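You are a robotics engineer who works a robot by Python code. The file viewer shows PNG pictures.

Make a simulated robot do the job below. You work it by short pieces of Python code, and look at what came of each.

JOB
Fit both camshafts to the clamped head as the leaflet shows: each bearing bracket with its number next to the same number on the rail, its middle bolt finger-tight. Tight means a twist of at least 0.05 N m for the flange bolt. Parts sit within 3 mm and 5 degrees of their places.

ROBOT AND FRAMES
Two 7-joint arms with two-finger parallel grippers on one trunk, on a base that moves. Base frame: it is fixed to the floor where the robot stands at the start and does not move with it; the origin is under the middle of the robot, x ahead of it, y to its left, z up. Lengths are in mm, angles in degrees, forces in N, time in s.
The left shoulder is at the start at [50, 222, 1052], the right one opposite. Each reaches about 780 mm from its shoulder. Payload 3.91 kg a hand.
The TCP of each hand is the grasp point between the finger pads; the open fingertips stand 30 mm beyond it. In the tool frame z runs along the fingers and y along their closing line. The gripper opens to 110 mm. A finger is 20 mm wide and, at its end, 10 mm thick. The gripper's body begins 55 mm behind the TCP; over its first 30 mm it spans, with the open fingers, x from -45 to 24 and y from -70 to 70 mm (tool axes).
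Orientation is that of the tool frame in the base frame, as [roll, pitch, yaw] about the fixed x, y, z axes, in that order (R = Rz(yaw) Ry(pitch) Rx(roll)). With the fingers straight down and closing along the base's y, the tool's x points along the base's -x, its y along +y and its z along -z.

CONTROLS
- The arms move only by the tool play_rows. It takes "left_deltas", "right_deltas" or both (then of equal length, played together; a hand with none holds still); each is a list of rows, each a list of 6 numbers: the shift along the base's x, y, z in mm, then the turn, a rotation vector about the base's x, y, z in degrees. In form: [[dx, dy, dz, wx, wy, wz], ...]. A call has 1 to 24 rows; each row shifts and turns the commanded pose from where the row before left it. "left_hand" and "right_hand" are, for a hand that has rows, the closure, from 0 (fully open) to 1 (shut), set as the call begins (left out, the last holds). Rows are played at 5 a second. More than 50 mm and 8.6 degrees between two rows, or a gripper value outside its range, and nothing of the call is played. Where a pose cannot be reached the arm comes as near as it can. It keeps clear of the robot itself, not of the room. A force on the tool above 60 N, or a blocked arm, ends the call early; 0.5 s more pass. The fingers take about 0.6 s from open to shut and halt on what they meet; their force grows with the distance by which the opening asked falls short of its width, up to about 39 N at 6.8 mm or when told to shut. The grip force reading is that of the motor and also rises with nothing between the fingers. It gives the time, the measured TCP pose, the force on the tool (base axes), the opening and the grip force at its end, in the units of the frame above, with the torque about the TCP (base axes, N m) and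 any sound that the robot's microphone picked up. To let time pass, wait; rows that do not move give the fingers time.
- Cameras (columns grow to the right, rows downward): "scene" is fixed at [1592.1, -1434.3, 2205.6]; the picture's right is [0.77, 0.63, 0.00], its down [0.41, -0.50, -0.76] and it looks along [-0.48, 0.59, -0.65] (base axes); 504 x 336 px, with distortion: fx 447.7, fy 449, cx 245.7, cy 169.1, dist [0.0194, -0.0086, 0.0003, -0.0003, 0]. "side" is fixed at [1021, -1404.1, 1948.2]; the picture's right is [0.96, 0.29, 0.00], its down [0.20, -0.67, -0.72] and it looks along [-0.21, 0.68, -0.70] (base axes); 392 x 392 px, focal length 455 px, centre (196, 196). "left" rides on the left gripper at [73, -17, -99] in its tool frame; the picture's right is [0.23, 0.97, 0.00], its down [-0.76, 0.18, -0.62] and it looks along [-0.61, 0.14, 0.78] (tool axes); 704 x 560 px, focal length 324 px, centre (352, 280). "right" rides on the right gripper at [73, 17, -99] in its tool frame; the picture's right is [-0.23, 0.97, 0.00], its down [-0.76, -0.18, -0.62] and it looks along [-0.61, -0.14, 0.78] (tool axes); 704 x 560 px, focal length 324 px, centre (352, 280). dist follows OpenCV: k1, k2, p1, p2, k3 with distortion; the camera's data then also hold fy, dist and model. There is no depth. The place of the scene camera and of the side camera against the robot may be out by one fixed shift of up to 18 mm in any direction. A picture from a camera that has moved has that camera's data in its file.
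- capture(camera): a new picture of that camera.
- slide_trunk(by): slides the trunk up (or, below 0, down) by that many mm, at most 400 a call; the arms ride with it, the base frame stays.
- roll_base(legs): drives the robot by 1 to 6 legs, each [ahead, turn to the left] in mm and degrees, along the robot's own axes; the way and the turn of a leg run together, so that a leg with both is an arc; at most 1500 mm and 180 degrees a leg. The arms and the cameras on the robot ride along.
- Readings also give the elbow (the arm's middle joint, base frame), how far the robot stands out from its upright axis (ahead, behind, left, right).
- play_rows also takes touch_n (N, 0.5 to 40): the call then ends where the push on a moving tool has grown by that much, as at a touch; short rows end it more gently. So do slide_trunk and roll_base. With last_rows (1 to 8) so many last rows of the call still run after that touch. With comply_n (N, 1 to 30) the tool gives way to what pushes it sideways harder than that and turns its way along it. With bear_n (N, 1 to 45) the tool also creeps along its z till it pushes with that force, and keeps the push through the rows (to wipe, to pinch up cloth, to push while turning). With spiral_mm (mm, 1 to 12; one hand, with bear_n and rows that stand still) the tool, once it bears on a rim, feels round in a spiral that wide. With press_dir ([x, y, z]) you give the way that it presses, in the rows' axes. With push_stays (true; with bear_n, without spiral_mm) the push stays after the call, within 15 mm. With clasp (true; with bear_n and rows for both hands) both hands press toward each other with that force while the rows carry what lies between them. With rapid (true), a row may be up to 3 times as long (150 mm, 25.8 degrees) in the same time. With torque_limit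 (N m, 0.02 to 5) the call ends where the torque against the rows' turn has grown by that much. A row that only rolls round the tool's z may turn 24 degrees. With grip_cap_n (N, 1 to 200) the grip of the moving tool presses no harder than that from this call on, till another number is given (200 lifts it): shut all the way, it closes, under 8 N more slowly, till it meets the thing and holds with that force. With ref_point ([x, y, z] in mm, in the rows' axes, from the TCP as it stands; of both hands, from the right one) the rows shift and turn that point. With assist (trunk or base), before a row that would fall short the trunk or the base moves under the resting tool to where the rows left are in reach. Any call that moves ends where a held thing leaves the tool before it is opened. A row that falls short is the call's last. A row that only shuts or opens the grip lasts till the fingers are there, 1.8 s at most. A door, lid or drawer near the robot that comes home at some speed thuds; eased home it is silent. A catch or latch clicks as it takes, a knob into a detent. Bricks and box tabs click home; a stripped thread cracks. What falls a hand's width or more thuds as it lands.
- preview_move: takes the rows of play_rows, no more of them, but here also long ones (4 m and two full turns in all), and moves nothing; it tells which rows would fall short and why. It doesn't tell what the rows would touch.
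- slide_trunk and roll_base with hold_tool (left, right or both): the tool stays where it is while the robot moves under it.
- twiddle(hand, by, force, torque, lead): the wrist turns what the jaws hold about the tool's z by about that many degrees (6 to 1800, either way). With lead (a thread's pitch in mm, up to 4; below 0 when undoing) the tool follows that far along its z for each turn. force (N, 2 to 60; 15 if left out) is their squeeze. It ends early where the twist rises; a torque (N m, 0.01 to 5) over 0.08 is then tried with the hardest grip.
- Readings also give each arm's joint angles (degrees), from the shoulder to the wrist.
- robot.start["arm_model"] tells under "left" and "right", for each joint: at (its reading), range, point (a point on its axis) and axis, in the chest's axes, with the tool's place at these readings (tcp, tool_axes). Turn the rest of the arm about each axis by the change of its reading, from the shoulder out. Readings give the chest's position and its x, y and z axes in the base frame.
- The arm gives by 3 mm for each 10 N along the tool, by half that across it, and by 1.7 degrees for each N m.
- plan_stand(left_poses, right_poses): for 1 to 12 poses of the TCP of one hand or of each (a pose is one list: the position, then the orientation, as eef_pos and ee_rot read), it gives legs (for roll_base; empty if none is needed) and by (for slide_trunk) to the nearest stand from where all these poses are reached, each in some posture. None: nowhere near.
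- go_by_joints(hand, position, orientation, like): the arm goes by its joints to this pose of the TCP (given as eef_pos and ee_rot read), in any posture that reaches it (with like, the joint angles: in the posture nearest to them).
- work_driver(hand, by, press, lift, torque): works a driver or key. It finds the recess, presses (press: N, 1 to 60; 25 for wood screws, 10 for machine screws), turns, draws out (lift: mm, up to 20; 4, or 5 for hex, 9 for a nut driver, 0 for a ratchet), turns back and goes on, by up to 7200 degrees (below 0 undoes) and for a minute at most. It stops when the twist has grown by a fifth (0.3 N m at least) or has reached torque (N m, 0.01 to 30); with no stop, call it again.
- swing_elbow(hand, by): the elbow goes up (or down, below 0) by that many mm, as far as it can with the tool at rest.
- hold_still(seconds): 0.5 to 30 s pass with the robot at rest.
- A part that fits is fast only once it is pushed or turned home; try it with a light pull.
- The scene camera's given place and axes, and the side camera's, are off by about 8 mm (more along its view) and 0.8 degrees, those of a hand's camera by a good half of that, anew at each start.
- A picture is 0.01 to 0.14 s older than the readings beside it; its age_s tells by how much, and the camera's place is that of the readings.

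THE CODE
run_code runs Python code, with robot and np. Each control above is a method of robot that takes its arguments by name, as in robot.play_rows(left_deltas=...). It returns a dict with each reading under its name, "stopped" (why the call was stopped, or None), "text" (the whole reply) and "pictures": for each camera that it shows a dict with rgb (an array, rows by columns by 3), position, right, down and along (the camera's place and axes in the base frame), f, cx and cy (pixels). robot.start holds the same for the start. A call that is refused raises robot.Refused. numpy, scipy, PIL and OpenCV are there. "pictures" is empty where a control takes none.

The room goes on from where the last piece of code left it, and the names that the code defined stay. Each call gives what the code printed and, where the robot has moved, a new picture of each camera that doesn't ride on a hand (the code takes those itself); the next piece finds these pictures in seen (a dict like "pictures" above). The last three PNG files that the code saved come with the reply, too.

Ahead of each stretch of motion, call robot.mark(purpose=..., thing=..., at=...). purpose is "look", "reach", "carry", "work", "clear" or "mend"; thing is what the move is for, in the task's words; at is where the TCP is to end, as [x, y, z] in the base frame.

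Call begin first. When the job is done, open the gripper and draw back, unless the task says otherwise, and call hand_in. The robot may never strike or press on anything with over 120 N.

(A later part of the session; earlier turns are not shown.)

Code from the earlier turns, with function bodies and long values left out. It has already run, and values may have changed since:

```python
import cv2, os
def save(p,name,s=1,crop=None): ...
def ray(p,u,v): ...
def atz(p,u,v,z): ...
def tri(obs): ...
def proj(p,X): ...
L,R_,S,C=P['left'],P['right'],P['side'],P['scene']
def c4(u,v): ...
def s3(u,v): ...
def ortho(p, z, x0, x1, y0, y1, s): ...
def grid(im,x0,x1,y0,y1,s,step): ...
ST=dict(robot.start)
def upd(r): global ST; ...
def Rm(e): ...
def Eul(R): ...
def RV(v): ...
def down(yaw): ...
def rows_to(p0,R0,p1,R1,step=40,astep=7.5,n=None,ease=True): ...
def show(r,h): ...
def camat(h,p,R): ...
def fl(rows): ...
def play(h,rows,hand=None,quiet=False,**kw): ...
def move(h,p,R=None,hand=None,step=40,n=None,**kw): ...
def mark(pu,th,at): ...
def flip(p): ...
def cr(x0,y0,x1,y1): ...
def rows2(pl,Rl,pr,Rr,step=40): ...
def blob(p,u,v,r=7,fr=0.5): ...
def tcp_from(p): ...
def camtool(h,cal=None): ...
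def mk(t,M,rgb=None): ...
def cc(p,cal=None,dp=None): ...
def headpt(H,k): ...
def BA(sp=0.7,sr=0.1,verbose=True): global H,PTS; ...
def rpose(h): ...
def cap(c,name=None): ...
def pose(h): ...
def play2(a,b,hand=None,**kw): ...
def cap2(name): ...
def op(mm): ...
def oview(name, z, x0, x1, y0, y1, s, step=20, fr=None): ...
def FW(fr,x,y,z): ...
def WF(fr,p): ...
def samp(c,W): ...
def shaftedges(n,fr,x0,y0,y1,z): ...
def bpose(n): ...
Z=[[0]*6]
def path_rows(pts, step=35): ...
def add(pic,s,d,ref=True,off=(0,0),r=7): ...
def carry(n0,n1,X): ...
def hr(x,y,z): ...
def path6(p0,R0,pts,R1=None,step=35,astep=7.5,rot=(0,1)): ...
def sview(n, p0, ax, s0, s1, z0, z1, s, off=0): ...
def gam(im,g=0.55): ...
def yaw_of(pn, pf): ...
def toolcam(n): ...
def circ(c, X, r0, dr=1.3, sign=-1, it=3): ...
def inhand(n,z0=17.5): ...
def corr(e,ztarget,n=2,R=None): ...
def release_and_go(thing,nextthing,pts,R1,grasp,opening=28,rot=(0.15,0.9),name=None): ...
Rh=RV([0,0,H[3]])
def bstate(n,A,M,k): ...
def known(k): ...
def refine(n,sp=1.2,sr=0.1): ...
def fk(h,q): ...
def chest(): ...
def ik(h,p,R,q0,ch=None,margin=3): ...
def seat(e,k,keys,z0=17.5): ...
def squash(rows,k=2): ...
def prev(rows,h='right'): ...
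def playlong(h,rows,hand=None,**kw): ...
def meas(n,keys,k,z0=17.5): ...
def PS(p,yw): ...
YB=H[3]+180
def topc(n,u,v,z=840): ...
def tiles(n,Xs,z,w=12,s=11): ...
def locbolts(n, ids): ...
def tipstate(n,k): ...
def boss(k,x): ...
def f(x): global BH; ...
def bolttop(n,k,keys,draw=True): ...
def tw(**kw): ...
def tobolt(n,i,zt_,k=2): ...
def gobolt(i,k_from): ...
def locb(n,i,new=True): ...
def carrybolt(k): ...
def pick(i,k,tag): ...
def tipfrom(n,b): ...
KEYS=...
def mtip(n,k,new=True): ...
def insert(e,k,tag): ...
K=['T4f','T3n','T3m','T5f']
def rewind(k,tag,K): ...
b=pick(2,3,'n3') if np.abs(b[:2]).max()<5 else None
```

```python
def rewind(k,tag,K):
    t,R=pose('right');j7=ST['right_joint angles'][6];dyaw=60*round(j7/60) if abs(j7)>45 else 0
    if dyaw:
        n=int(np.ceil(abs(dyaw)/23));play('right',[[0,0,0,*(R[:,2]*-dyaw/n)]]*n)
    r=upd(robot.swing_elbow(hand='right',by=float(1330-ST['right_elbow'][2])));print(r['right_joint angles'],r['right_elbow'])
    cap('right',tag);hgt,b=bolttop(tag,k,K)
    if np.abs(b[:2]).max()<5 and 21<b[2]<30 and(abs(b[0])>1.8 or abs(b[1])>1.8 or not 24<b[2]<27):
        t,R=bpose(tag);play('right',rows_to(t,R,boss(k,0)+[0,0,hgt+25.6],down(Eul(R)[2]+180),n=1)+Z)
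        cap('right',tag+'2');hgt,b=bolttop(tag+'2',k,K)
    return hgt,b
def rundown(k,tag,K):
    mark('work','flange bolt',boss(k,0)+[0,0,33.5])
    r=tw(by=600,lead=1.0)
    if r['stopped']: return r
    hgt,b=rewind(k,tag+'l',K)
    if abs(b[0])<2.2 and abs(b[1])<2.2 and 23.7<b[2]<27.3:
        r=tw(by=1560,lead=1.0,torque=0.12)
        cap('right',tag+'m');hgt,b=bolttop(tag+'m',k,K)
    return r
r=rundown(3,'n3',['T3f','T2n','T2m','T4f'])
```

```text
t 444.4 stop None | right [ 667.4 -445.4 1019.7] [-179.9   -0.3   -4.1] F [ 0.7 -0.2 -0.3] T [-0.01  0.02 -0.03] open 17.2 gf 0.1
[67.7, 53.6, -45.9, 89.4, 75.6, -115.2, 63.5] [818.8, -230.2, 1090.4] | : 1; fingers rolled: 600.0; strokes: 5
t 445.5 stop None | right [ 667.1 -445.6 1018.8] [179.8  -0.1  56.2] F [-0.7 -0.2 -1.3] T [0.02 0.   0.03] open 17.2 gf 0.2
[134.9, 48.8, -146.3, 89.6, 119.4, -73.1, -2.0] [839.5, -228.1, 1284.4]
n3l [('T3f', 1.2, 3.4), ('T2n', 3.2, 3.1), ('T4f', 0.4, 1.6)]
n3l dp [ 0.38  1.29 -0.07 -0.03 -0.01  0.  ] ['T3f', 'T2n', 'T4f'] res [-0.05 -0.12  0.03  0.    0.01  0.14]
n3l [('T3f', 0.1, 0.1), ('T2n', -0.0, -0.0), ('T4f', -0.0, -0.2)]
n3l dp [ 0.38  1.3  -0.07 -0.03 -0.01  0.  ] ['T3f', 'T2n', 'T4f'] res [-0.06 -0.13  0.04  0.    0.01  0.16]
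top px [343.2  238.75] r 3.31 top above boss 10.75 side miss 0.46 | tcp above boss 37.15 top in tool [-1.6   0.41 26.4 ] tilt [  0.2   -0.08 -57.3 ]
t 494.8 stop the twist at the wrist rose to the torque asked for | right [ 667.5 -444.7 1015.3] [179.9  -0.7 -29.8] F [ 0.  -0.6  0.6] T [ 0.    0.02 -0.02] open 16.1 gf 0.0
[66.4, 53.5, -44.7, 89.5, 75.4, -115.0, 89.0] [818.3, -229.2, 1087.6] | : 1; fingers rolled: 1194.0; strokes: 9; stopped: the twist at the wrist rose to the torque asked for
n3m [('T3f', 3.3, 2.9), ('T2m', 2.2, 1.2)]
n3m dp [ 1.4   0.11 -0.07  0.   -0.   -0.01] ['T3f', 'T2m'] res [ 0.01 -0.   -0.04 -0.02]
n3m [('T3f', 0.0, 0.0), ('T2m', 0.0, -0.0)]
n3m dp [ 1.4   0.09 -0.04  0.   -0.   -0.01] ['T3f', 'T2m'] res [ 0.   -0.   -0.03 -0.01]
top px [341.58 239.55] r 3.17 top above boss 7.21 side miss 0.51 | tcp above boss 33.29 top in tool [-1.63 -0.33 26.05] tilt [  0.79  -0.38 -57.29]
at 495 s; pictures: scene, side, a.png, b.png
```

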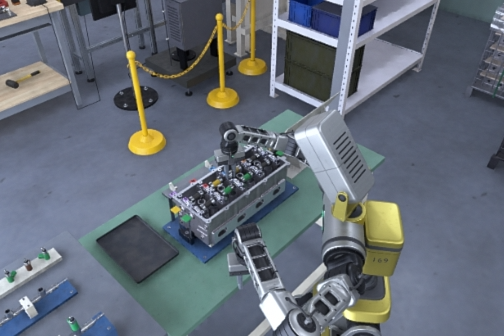

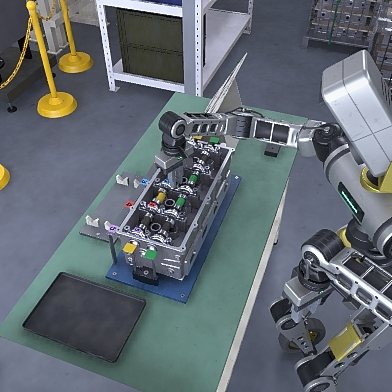

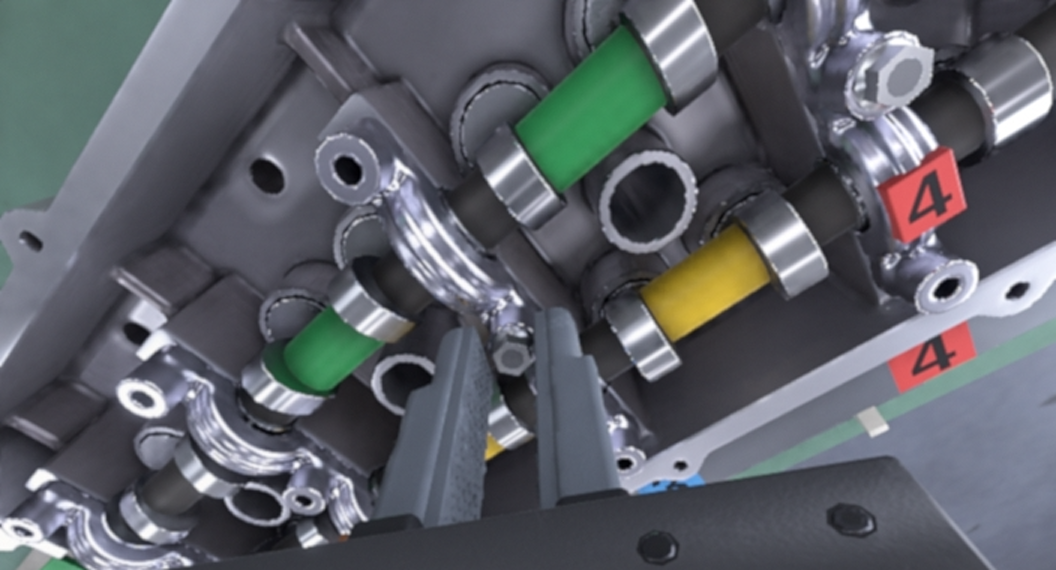

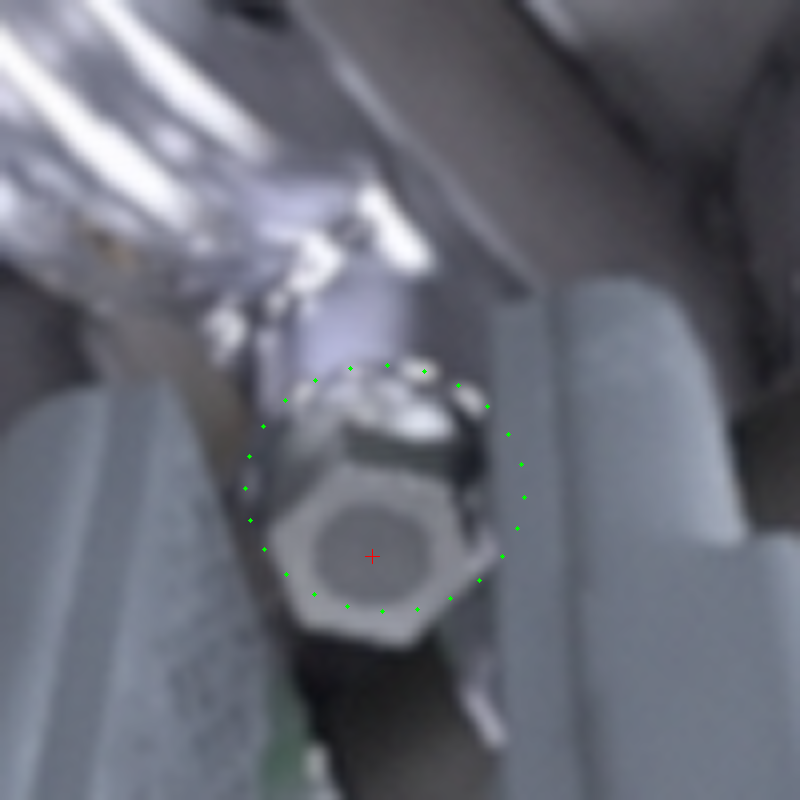

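```python
print('leaflet corner',tri([(cc('b1i'),1152/2,(1157-660)/2),(cc('leaf1'),704-(80+1236/2.6),560-(180+195/2.6))]))
o,d=ray(cc('b1i'),1152/2,(1157-660)/2);lb=atz(cc('s_left'),404/1.5,277/1.5,803);s=((lb-o)@Rh[:,1])/(d@Rh[:,1]);LC=o+s*d;print('corner by side plane',LC,lb)
r=gobolt(3,3);b=locb('n4c',3)
b=pick(3,2,'n4') if np.abs(b[:2]).max()<5 else None
if b is not None:
    TIP=tipfrom('n4f',b);r=carrybolt(2)
    if r is not None:
        print(r['right_joint angles'],r['right_elbow']);e=mtip('n4g',2)
        if np.abs(TIP[:2]).max()<1.5 and np.abs(e[:2]).max()<5: e,r=insert(e,2,'n4');print(r['right_elbow'])
```

```text
leaflet corner (array([ 719.32, -121.09, 1063.4 ]), array([4.22, 4.22]))
corner by side plane [ 707.46 -130.71 1072.29] [ 563.74 -121.08  803.  ]
every row is in reach 20
t 495.5 stop None | right [ 667.  -445.2 1033.9] [179.9  -0.8 -29.9] F [-0.3 -0.3 -0.9] T [ 0.    0.   -0.02] open 16.1 gf 0.2
t 499.7 stop None | right [912.5 141.3 879.5] [179.8   0.   56. ] F [-0.5 -1.  -0.5] T [ 0.   -0.01  0.01] open 22.3 gf 0.1
[94.4, 133.4, -106.0, 66.4, 92.3, -77.3, -91.1] [1131.9, -35.2, 1132.5]
n4c [('R1', -1.8, 0.7)]
n4c dp [ 1.29 -0.48 -0.24 -0.02  0.01 -0.04] ['R1', 'N3', 'N4'] res [-0.15  0.2   0.05 -0.05  0.07 -0.1 ]
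n4c []
n4c dp [ 1.29 -0.48 -0.24 -0.02  0.01 -0.04] ['R1', 'N3', 'N4'] res [-0.15  0.2   0.05 -0.05  0.07 -0.1 ]
bolt top in tool [-2.24 -2.4  39.7 ]
t 500.6 stop None | right [908.6 140.3 865.1] [179.8  -0.1  56. ] F [-0.7  0.4 -0.6] T [ 0.02 -0.01  0.02] open 22.3 gf 0.1
n4d [('R1', -1.3, 1.0)]
n4d dp [ 1.24  0.22  0.1  -0.01  0.01 -0.04] ['R1', 'N3', 'N4'] res [-0.16  0.16  0.11 -0.    0.02 -0.12]
n4d []
n4d dp [ 1.24  0.22  0.1  -0.01  0.01 -0.04] ['R1', 'N3', 'N4'] res [-0.16  0.16  0.11 -0.    0.02 -0.12]
bolt top in tool [ 1.32  1.53 25.65]
t 501.1 stop None | right [911.  140.4 864.7] [-179.9    0.4   56. ] F [-0.3  0.4 -0.7] T [0.01 0.01 0.02] open 22.3 gf 0.1
n4d2 [('R1', -3.0, 0.5)]
n4d2 dp [ 1.89 -0.22  0.83 -0.01  0.   -0.01] ['R1', 'N3', 'N4'] res [-0.04  0.07  0.11  0.01 -0.05 -0.06]
n4d2 []
n4d2 dp [ 1.89 -0.22  0.83 -0.01  0.   -0.01] ['R1', 'N3', 'N4'] res [-0.04  0.07  0.11  0.01 -0.05 -0.06]
bolt top in tool [ 0.36 -0.29 25.46]
t 501.9 stop None | right [910.8 140.4 865.1] [-179.9    0.4   56. ] F [-0.5 -0.5  0.9] T [0.02 0.02 0.  ] open 8.7 gf 39.3
t 502.9 stop None | right [911.8 140.1 906.1] [-179.9    0.4   56.1] F [ 0.2 -0.2  0.4] T [0.02 0.01 0.  ] open 8.7 gf 38.8
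n4f tip px 343.1 192.9 -> 0.4576366386278976 -0.011728847015003652 64.46280125580739
every row is in reach 17
t 506.7 stop None | right [ 673.9 -335.7 1057.4] [-179.9   -0.1   55.9] F [ 0.1 -0.6 -0.6] T [ 0.03 -0.01  0.  ] open 8.7 gf 39.1
[74.1, 73.3, -51.9, 94.2, 86.7, -113.3, -5.4] [855.9, -147.3, 1133.1]
n4g [('T2f', 0.6, 2.2), ('T2n', 0.8, 1.0), ('T1m', 1.7, 4.4), ('T1n', 1.8, 2.5), ('T3f', 0.2, 1.0)]
n4g dp [ 0.55  1.01  0.09 -0.01  0.01 -0.09] ['T2f', 'T2n', 'T1m', 'T1n', 'T3f'] res [-0.29  0.14  0.21  0.36  0.07 -0.64  0.13  0.13 -0.12  0.08]
tip rel. hole [ 1.13  1.84 10.96] tilt [  0.04   0.27 -57.3 ]
t 507.6 stop None | right [ 673.5 -339.  1048.3] [-179.9    0.    56. ] F [0.1 0.9 1. ] T [ 0.01  0.   -0.02] open 8.7 gf 39.3
n4h [('T2f', -0.6, 3.0), ('T2n', 1.0, 1.2), ('T1n', 2.8, 3.5), ('T3f', -0.8, 1.2)]
n4h dp [ 0.92  1.08  0.6  -0.    0.   -0.08] ['T2f', 'T2n', 'T1n', 'T3f'] res [ 0.07  0.07 -0.03  0.19  0.02 -0.22 -0.08 -0.02]
tip rel. hole [ 0.48 -0.39  1.71] tilt [ -0.1    0.16 -57.3 ]
t 509.0 stop None | right [ 671.3 -337.5 1038.7] [-179.9    0.    55.9] F [ 0.5 -1.1  0.3] T [ 0.   -0.02  0.03] open 8.7 gf 38.7
n4i [('T2f', -0.9, 2.3), ('T2n', -0.6, 1.1), ('T1n', 0.8, 2.1), ('T3f', -1.0, 1.6)]
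n4i dp [0.85 0.39 0.   0.05 0.02 0.02] ['T2f', 'T2n', 'T1n', 'T3f'] res [-0.08  0.13  0.38  0.09 -0.16 -0.09 -0.01 -0.17]
tip rel. hole [-0.12  0.75 -7.41] tilt [ -0.07   0.19 -57.3 ]
t 511.8 stop stopped in row 12 (right hand): the force on the tool changed by as much as was asked; the commanded pose now lies on the row's line, as far along as the tool got | right [ 673.8 -339.2 1021. ] [-179.9    0.    55.9] F [ 0.7 -0.2  0.6] T [-0.01 -0.01 -0.01] open 8.6 gf 39.5
n4j [('T2f', 0.5, 4.5), ('T1n', 1.8, 5.2), ('T3f', -0.7, 3.4)]
n4j dp [ 1.03  1.32 -0.64 -0.02 -0.02 -0.01] ['T2f', 'T1n', 'T3f'] res [-0.3   0.6  -0.02 -0.31  0.49 -0.35]
tip rel. hole [  0.63  -0.54 -25.68] tilt [ -0.06   0.07 -57.3 ]
[859.8, -138.3, 1127.4]
at 512 s; pictures: scene, side, c.png, a.png, b.png
```

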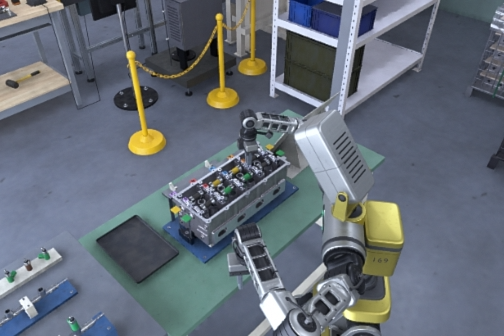

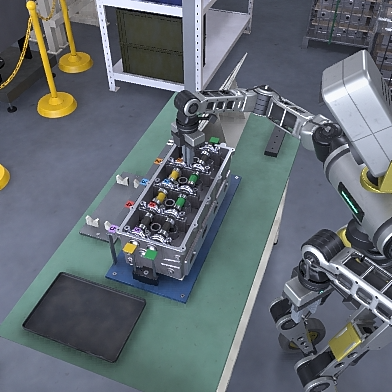

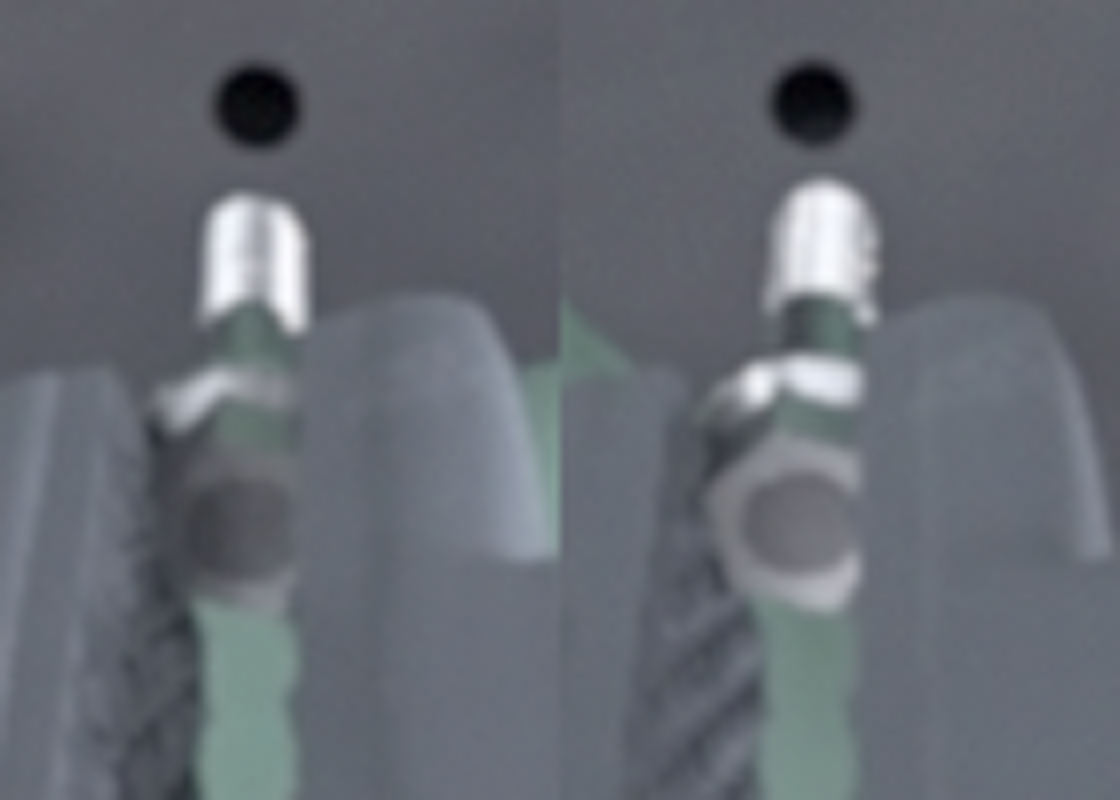

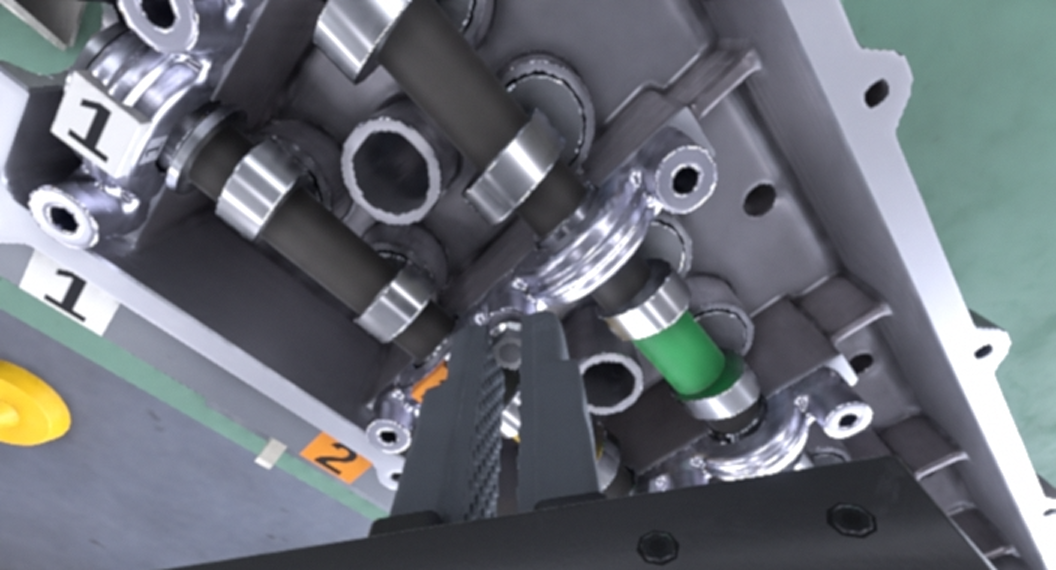

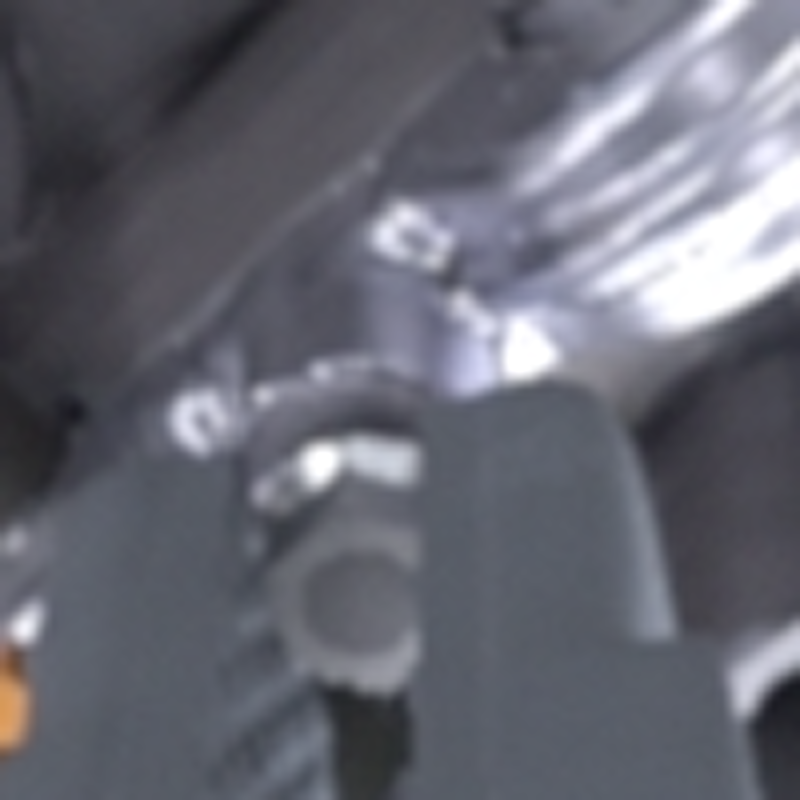

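```python
r=rundown(2,'n4',['T2f','T1n','T1m','T3f'])
s_=cap('side');im=cv2.resize(s_['rgb'][70:190,140:280],None,fx=8,fy=8,interpolation=cv2.INTER_CUBIC)
im2=cv2.resize(S['rgb'][0:120,0:160],None,fx=8,fy=8,interpolation=cv2.INTER_CUBIC)
save(np.hstack([im,im2]),'c.png',0.6)
```

```text
t 533.9 stop None | right [ 674.4 -337.5 1018.9] [-179.7    0.1   -4. ] F [ 0.1 -0.5  0. ] T [0.01 0.03 0.  ] open 17.0 gf 0.0
[51.8, 69.4, -30.1, 96.4, 78.8, -114.5, 53.5] [857.4, -150.9, 1093.3] | : 1; fingers rolled: 600.0; strokes: 5
t 535.0 stop None | right [ 673.9 -338.  1018.7] [-179.3   -0.2   56.2] F [0.  0.4 0.4] T [ 0.01 -0.02  0.  ] open 17.0 gf 0.0
[142.5, 71.4, -143.8, 96.6, 103.7, -85.8, -6.8] [878.2, -133.4, 1223.8]
n4l [('T2f', -0.1, 2.2), ('T1n', 1.0, 3.2), ('T3f', -1.2, 1.7)]
n4l dp [ 0.7   0.69 -0.15 -0.04 -0.03 -0.02] ['T2f', 'T1n', 'T3f'] res [-0.33  0.58 -0.01 -0.34  0.52 -0.28]
n4l [('T2f', 0.4, -0.6), ('T1n', 0.0, 0.3), ('T3f', -0.5, 0.3)]
n4l dp [ 0.7   0.69 -0.15 -0.04 -0.03 -0.01] ['T2f', 'T1n', 'T3f'] res [-0.34  0.58 -0.01 -0.34  0.54 -0.29]
top px [340.31 237.75] r 3.27 top above boss 10.99 side miss 0.48 | tcp above boss 36.75 top in tool [-0.45 -0.6  25.77] tilt [ -0.3    0.53 -57.3 ]
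t 589.7 stop the twist at the wrist rose to the torque asked for | right [ 674.  -338.1 1017.1] [-179.     0.    27.9] F [0.2 0.4 0. ] T [ 0.02 -0.01  0.02] open 16.0 gf 0.1
[55.8, 71.5, -36.7, 96.8, 80.7, -111.7, 22.2] [862.1, -145.8, 1104.9] | : 1; fingers rolled: 1204.0; strokes: 10; stopped: the twist at the wrist rose to the torque asked for
n4m [('T2f', -3.1, 6.5), ('T1n', 0.8, 3.7), ('T1m', 0.7, 7.0), ('T3f', -4.2, 5.5)]
n4m dp [ 2.34 -0.22 -0.23  0.04  0.03 -0.09] ['T2f', 'T1n', 'T1m', 'T3f'] res [ 0.11  1.02 -0.17  0.22 -0.01 -0.76  0.02 -0.43]
n4m [('T2f', -0.1, -1.1), ('T1n', 0.2, -0.2), ('T1m', -0.0, 0.7), ('T3f', -0.0, 0.4)]
n4m dp [ 2.34 -0.22 -0.24  0.04  0.02 -0.09] ['T2f', 'T1n', 'T1m', 'T3f'] res [ 0.1   1.06 -0.18  0.19  0.   -0.72  0.04 -0.44]
top px [341.03 237.44] r 3.18 top above boss 7.29 side miss 0.22 | tcp above boss 34.69 top in tool [-1.31 -0.54 27.41] tilt [ -0.43   0.78 -57.29]
at 590 s; pictures: scene, side, a.png, b.png, c.png
```

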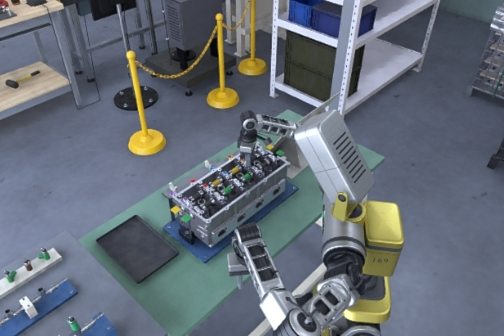

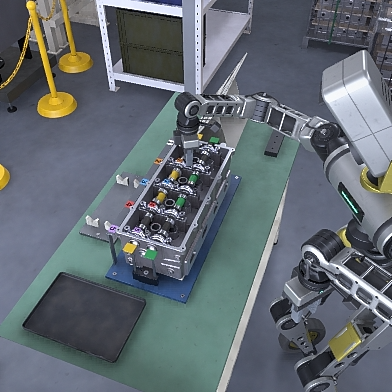

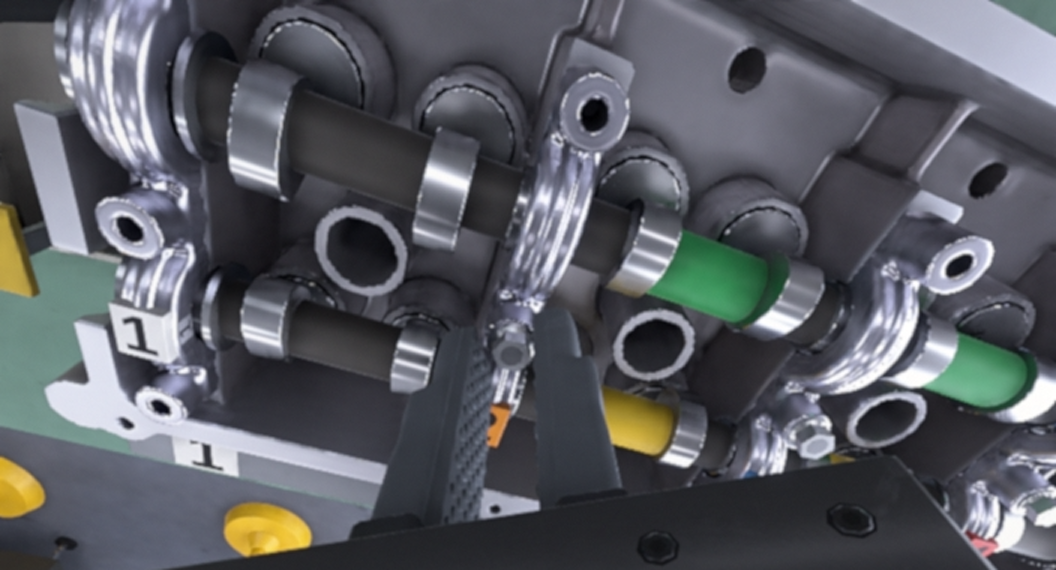

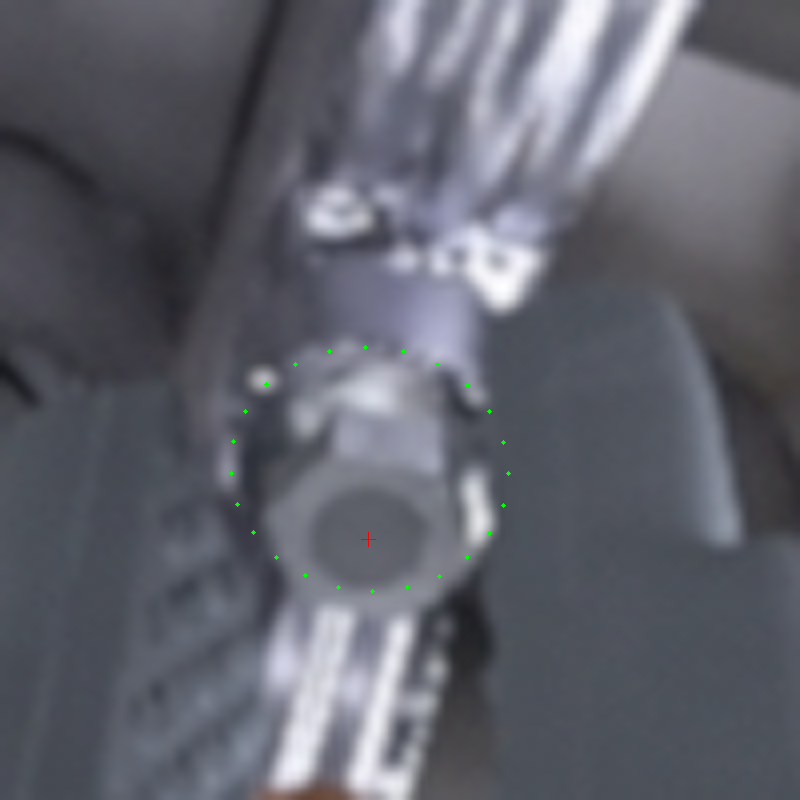

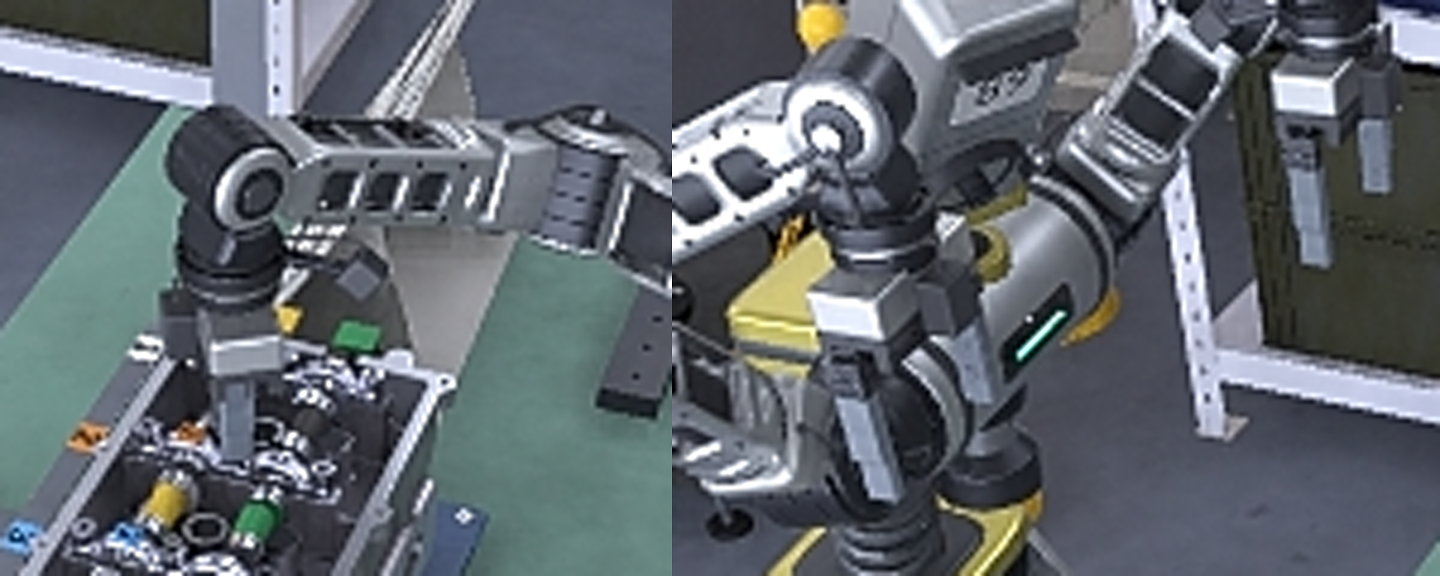

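```python
YT=YB;KEYS[1]=['T1f','T2n','D1','PA']
r=gobolt(4,2);b=locb('n5c',4) if r is not None else np.ones(3)*99
b=pick(4,1,'n5') if np.abs(b[:2]).max()<5 else None
if b is not None:
    TIP=tipfrom('n5f',b);r=carrybolt(1)
    if r is not None:
        print(r['right_joint angles'],r['right_elbow']);KEYS[1]=['T1f','T2n'];e=mtip('n5g',1)
```

```text
every row is in reach 19
t 590.4 stop None | right [ 674.2 -336.7 1035.4] [-179.     0.    27.8] F [-0.8  1.   0.8] T [ 0.   -0.02 -0.02] open 16.0 gf 0.0
t 594.5 stop None | right [916.5 178.7 880.6] [-179.7    0.    -3.9] F [ 0.7  0.  -0.1] T [0.01 0.01 0.  ] open 22.2 gf 0.1
[91.5, 127.5, -109.1, 52.1, 100.3, -75.1, -40.9] [1099.3, -32.7, 1137.2]
n5c [('R0', -1.9, 5.8), ('R1', -1.1, 5.4), ('R2', -0.6, 5.0)]
n5c dp [ 2.17 -0.69 -0.98 -0.03  0.   -0.01] ['R0', 'R1', 'R2', 'N4'] res [ 0.15 -0.07 -0.09  0.07 -0.12  0.22  0.06 -0.26]
n5c []
n5c dp [ 2.17 -0.69 -0.98 -0.03  0.   -0.01] ['R0', 'R1', 'R2', 'N4'] res [ 0.15 -0.07 -0.09  0.07 -0.12  0.22  0.06 -0.26]
bolt top in tool [-3.55 -2.47 41.25]
t 595.2 stop None | right [911.6 182.8 864.9] [179.9  -0.2  -3.8] F [-0.1  0.7  0.6] T [ 0.01  0.   -0.06] open 22.2 gf 0.0
n5d [('R1', -4.8, 4.5), ('R2', -3.3, 4.1)]
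n5d dp [ 1.88 -1.2   0.39 -0.04  0.01 -0.05] ['R1', 'R2', 'N4'] res [ 0.14  0.07 -0.07  0.19 -0.06 -0.3 ]
n5d []
n5d dp [ 1.88 -1.2   0.39 -0.04  0.01 -0.05] ['R1', 'R2', 'N4'] res [ 0.14  0.07 -0.07  0.19 -0.06 -0.3 ]
bolt top in tool [ 0.46  0.7  24.47]
t 595.6 stop None | right [911.7 182.7 865.2] [-180.    -0.2   -3.8] F [ 0.6  0.2 -1.3] T [-0.02  0.01  0.02] open 22.2 gf 0.1
n5d2 [('R1', -4.8, 4.4), ('R2', -3.3, 4.0)]
n5d2 dp [ 1.87 -1.21  0.34 -0.05  0.01 -0.06] ['R1', 'R2', 'N4'] res [ 0.13  0.09 -0.05  0.22 -0.07 -0.35]
n5d2 []
n5d2 dp [ 1.87 -1.21  0.34 -0.05  0.01 -0.06] ['R1', 'R2', 'N4'] res [ 0.13  0.09 -0.05  0.22 -0.07 -0.35]
bolt top in tool [ 0.4   0.6  24.76]
t 596.6 stop None | right [912.7 182.8 864.8] [-180.    -0.2   -3.8] F [-0.2 -0.2  1.8] T [-0.02  0.04 -0.01] open 8.7 gf 38.9
t 597.6 stop None | right [912.7 182.7 904.5] [-180.    -0.2   -3.8] F [-0.6 -0.4 -0.4] T [-0.01  0.01 -0.01] open 8.8 gf 39.3
n5f tip px 343.525 194.85 -> -0.3466786703269009 0.29745780204293837 63.76246353441311
every row is in reach 16
t 601.3 stop None | right [ 682.  -229.6 1053.2] [-180.     0.1   -3.9] F [ 0.7 -0.6  0. ] T [-0.04  0.    0.05] open 8.9 gf 39.1
[44.1, 90.1, -26.8, 93.3, 91.0, -107.2, 39.1] [920.6, -85.6, 1155.8]
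n5g [('T1f', 1.7, 2.0), ('T2n', 0.7, 0.3)]
n5g dp [ 0.9   0.48  0.42 -0.    0.   -0.05] ['T1f', 'T2n'] res [ 0.05 -0.11 -0.1   0.15]
tip rel. hole [1.56 0.7  8.37] tilt [ -0.15  -0.1  -57.3 ]
at 601 s; pictures: scene, side, c.png, a.png, b.png
```

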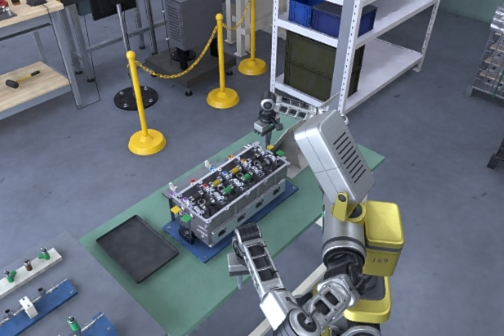

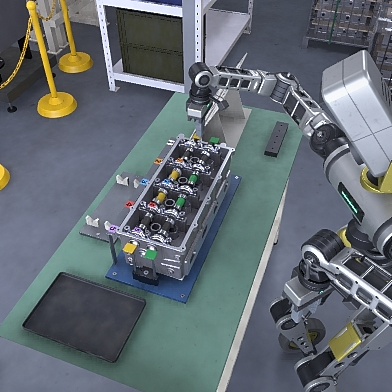

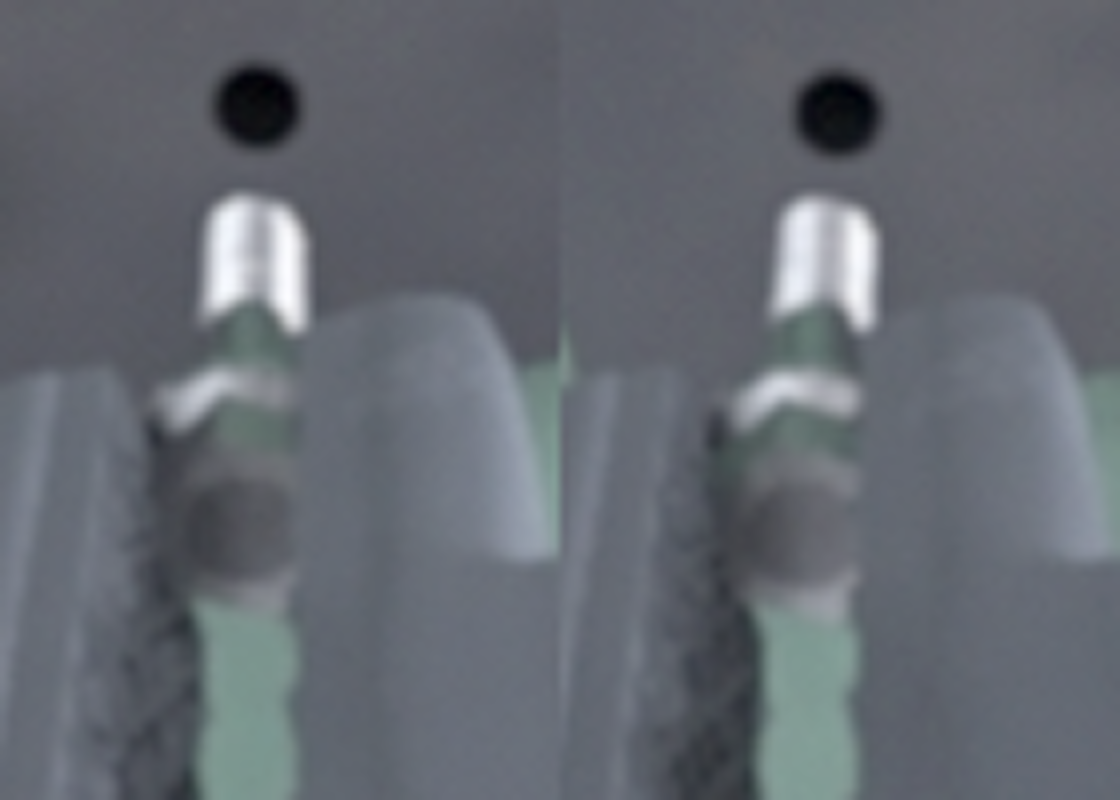

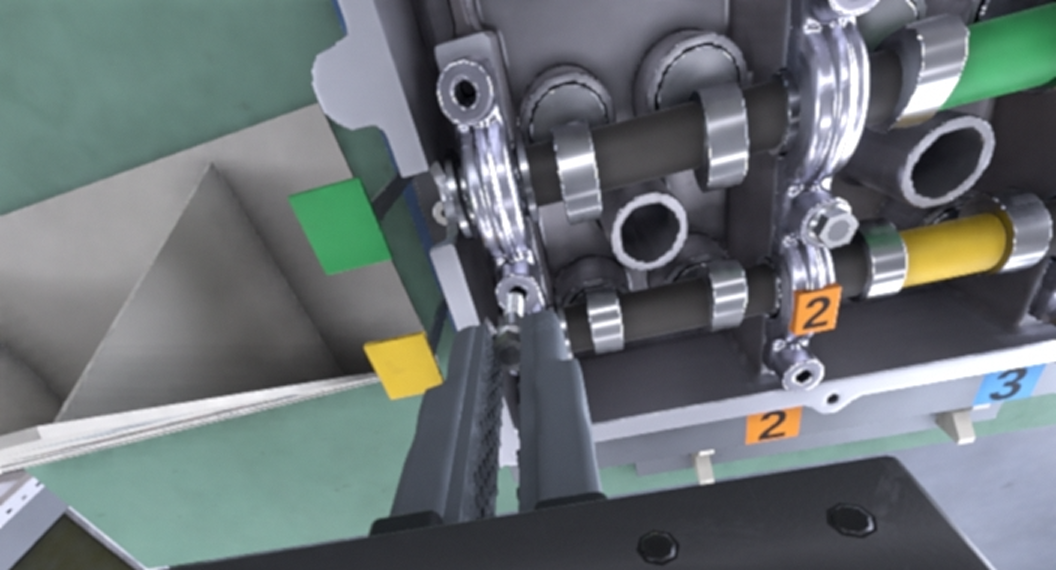

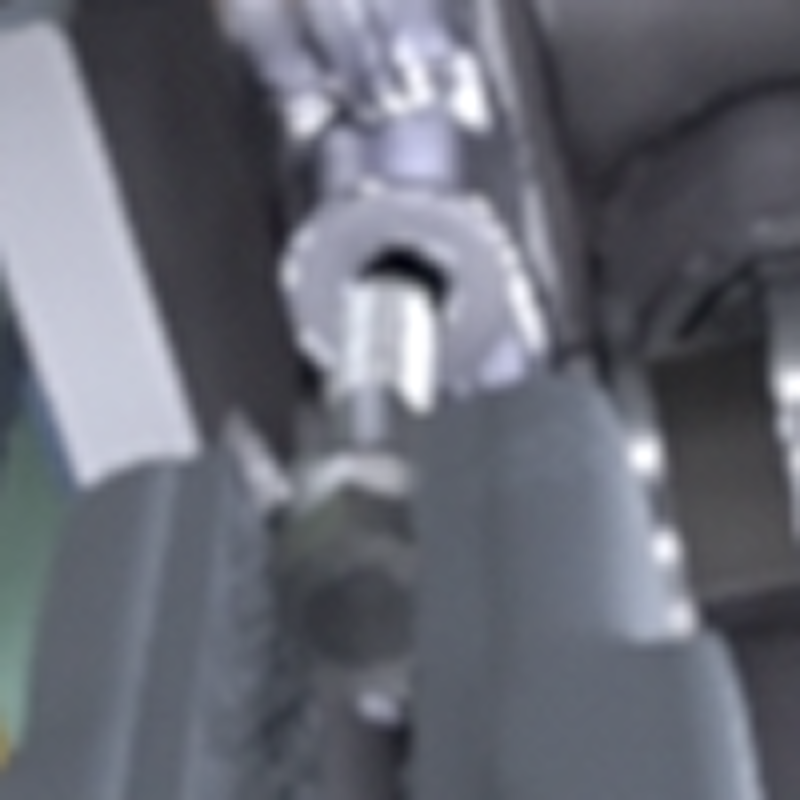

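```python
print(e, TIP, KEYS[1])
print(pose('right'))
```

```text
[1.56 0.7  8.37] [-0.35  0.3  63.76] ['T1f', 'T2n']
(array([ 682.35, -230.13, 1052.92]), array([[ 1.  , -0.07, -0.  ],
       [-0.07, -1.  , -0.  ],
       [-0.  ,  0.  , -1.  ]]))
at 601 s; pictures: none, as the robot has not moved
```

```python
mark('carry','flange bolt',boss(1,0)+[0,0,38])
e,r=insert(e,1,'n5')
print(e,r['stopped'],r['right_contact_force'])
```

```text
t 602.0 stop None | right [ 680.3 -230.2 1048.2] [-180.     0.2   -3.9] F [ 0.7  0.3 -0.2] T [ 0.02  0.01 -0.03] open 8.9 gf 39.3
n5h [('T1f', 0.3, 5.3), ('T2n', -1.4, 0.9)]
n5h dp [ 1.73 -0.49  0.99 -0.01  0.01 -0.12] ['T1f', 'T2n'] res [ 0.12 -0.21 -0.18  0.29]
tip rel. hole [-0.48  0.16  3.24] tilt [ -0.14  -0.01 -57.3 ]
t 603.3 stop None | right [ 678.6 -232.7 1039.2] [-180.     0.1   -3.9] F [-0.5 -0.3 -1.4] T [0.   0.05 0.  ] open 8.9 gf 39.1
n5i [('T1f', -1.5, 5.2), ('T2n', -2.8, 1.4)]
n5i dp [ 1.41 -1.23  0.73 -0.01  0.   -0.04] ['T1f', 'T2n'] res [ 0.05 -0.09 -0.05  0.12]
tip rel. hole [-0.6  -1.15 -5.57] tilt [ -0.23   0.09 -57.3 ]
t 606.2 stop stopped in row 12 (right hand): the force on the tool changed by as much as was asked; the commanded pose now lies on the row's line, as far along as the tool got | right [ 681.1 -230.8 1020.1] [-179.8    0.1   -3.9] F [ 0.2  0.6 -0.1] T [ 0.06 -0.04 -0.04] open 8.9 gf 39.1
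n5j [('T1f', 2.0, 8.4), ('T2n', -2.5, 1.3)]
n5j dp [ 2.52 -0.41  1.59 -0.02  0.01 -0.08] ['T1f', 'T2n'] res [ 0.07 -0.15 -0.11  0.21]
tip rel. hole [  0.45   0.21 -23.92] tilt [ -0.12   0.2  -57.3 ]
[  0.45   0.21 -23.92] stopped in row 12 (right hand): the force on the tool changed by as much as was asked; the commanded pose now lies on the row's line, as far along as the tool got [0.2, 0.6, -0.1]
at 606 s; pictures: scene, side, a.png, b.png
```

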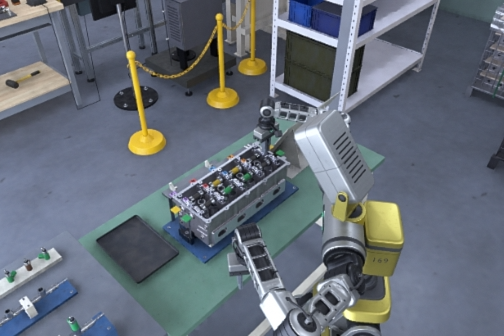

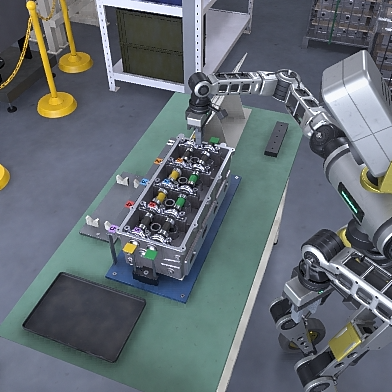

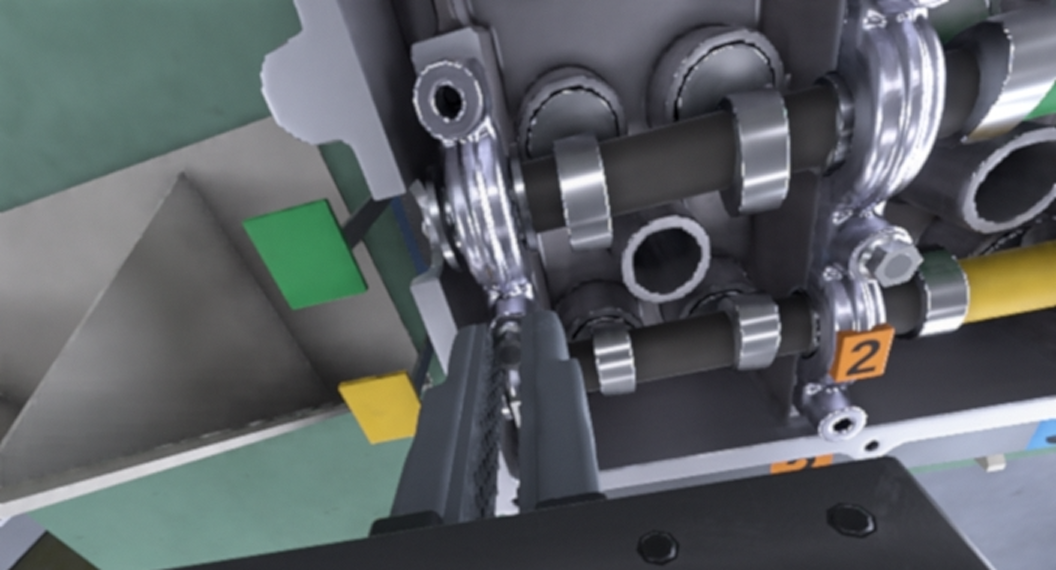

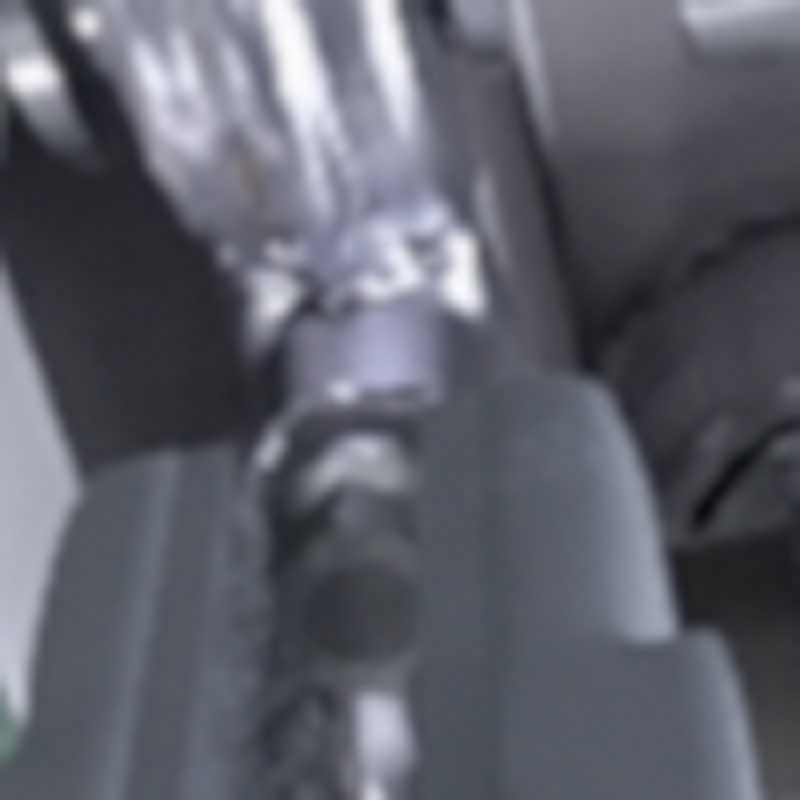

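```python
K=['T1f','T2n','T2f']
r=rundown(1,'n5',K)
```

```text
t 629.0 stop None | right [ 681.4 -230.6 1018. ] [-179.6    0.3  -64.4] F [ 0.2 -0.5  0.3] T [ 0.02  0.   -0.01] open 16.7 gf 0.1
[31.1, 93.2, -23.0, 94.8, 93.2, -98.4, 99.7] [925.5, -84.0, 1166.0] | : 1; fingers rolled: 600.0; strokes: 5
t 630.7 stop None | right [ 681.1 -230.6 1017.9] [180.   -0.3  55.7] F [-0.8 -0.1  0. ] T [ 0.01 -0.02  0.  ] open 16.7 gf 0.1
[-6.6, 127.9, -21.3, 94.9, 129.6, -63.9, -33.5] [931.3, -147.7, 1324.0]
n5l [('T1f', -5.8, 5.4), ('T2f', -4.8, 0.2)]
n5l dp [ 2.41  0.84  1.93 -0.01 -0.01 -0.16] ['T1f', 'T2f'] res [ 0.3  -0.3  -0.42  0.43]
n5l [('T1f', -0.4, 0.3), ('T2f', 0.4, -0.5)]
n5l dp [ 2.43  0.85  1.96 -0.01 -0.01 -0.16] ['T1f', 'T2f'] res [ 0.31 -0.31 -0.44  0.44]
top px [340.8  238.65] r 3.35 top above boss 9.88 side miss 0.64 | tcp above boss 37.91 top in tool [-2.24 -0.9  28.02] tilt [  0.1    0.21 -57.3 ]
t 633.1 stop None | right [ 679.8 -233.5 1017.7] [-179.9   -0.3   55.5] F [ 0.3 -0.1 -0.6] T [ 0.    0.04 -0.02] open 16.7 gf 0.1
n5l2 [('T1f', -0.1, 5.1), ('T2f', -0.7, 0.1)]
n5l2 dp [ 0.86  2.25  1.85 -0.01 -0.01 -0.16] ['T1f', 'T2f'] res [ 0.26 -0.31 -0.42  0.45]
n5l2 [('T1f', -0.3, 0.3), ('T2f', 0.4, -0.5)]
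n5l2 dp [ 0.86  2.24  1.84 -0.01 -0.01 -0.16] ['T1f', 'T2f'] res [ 0.27 -0.31 -0.43  0.45]
top px [339.64 234.94] r 3.34 top above boss 10.16 side miss 0.6 | tcp above boss 36.68 top in tool [ 0.57 -0.66 26.53] tilt [  0.06   0.26 -57.3 ]
t 692.4 stop None | right [ 682. -231. 1014.] [-179.3   -0.4 -163. ] F [-0.4 -0.5  0.8] T [ 0.    0.   -0.01] open 20.3 gf 0.1
[-14.5, 139.2, -28.6, 95.2, 148.3, -53.8, 172.4] [923.1, -197.6, 1357.6] | : 1; fingers rolled: 1058.0; strokes: 14
n5m [('T1f', 1.0, 4.2), ('T2f', 2.3, 2.9)]
n5m dp [-2.23 -0.73 -0.58 -0.08  0.01  0.06] ['T1f', 'T2f'] res [ 0.08 -0.67 -0.09  0.53]
n5m [('T1f', -0.0, 0.7), ('T2f', 0.1, -0.5)]
n5m dp [-2.2  -0.77 -0.61 -0.08  0.01  0.06] ['T1f', 'T2f'] res [ 0.08 -0.67 -0.09  0.53]
top px [341.91 241.55] r 3.22 top above boss 8.2 side miss 0.42 | tcp above boss 32.55 top in tool [-1.65 -0.15 24.34] tilt [ -0.13  -0.8  -57.29]
at 692 s; pictures: scene, side, a.png, b.png
```

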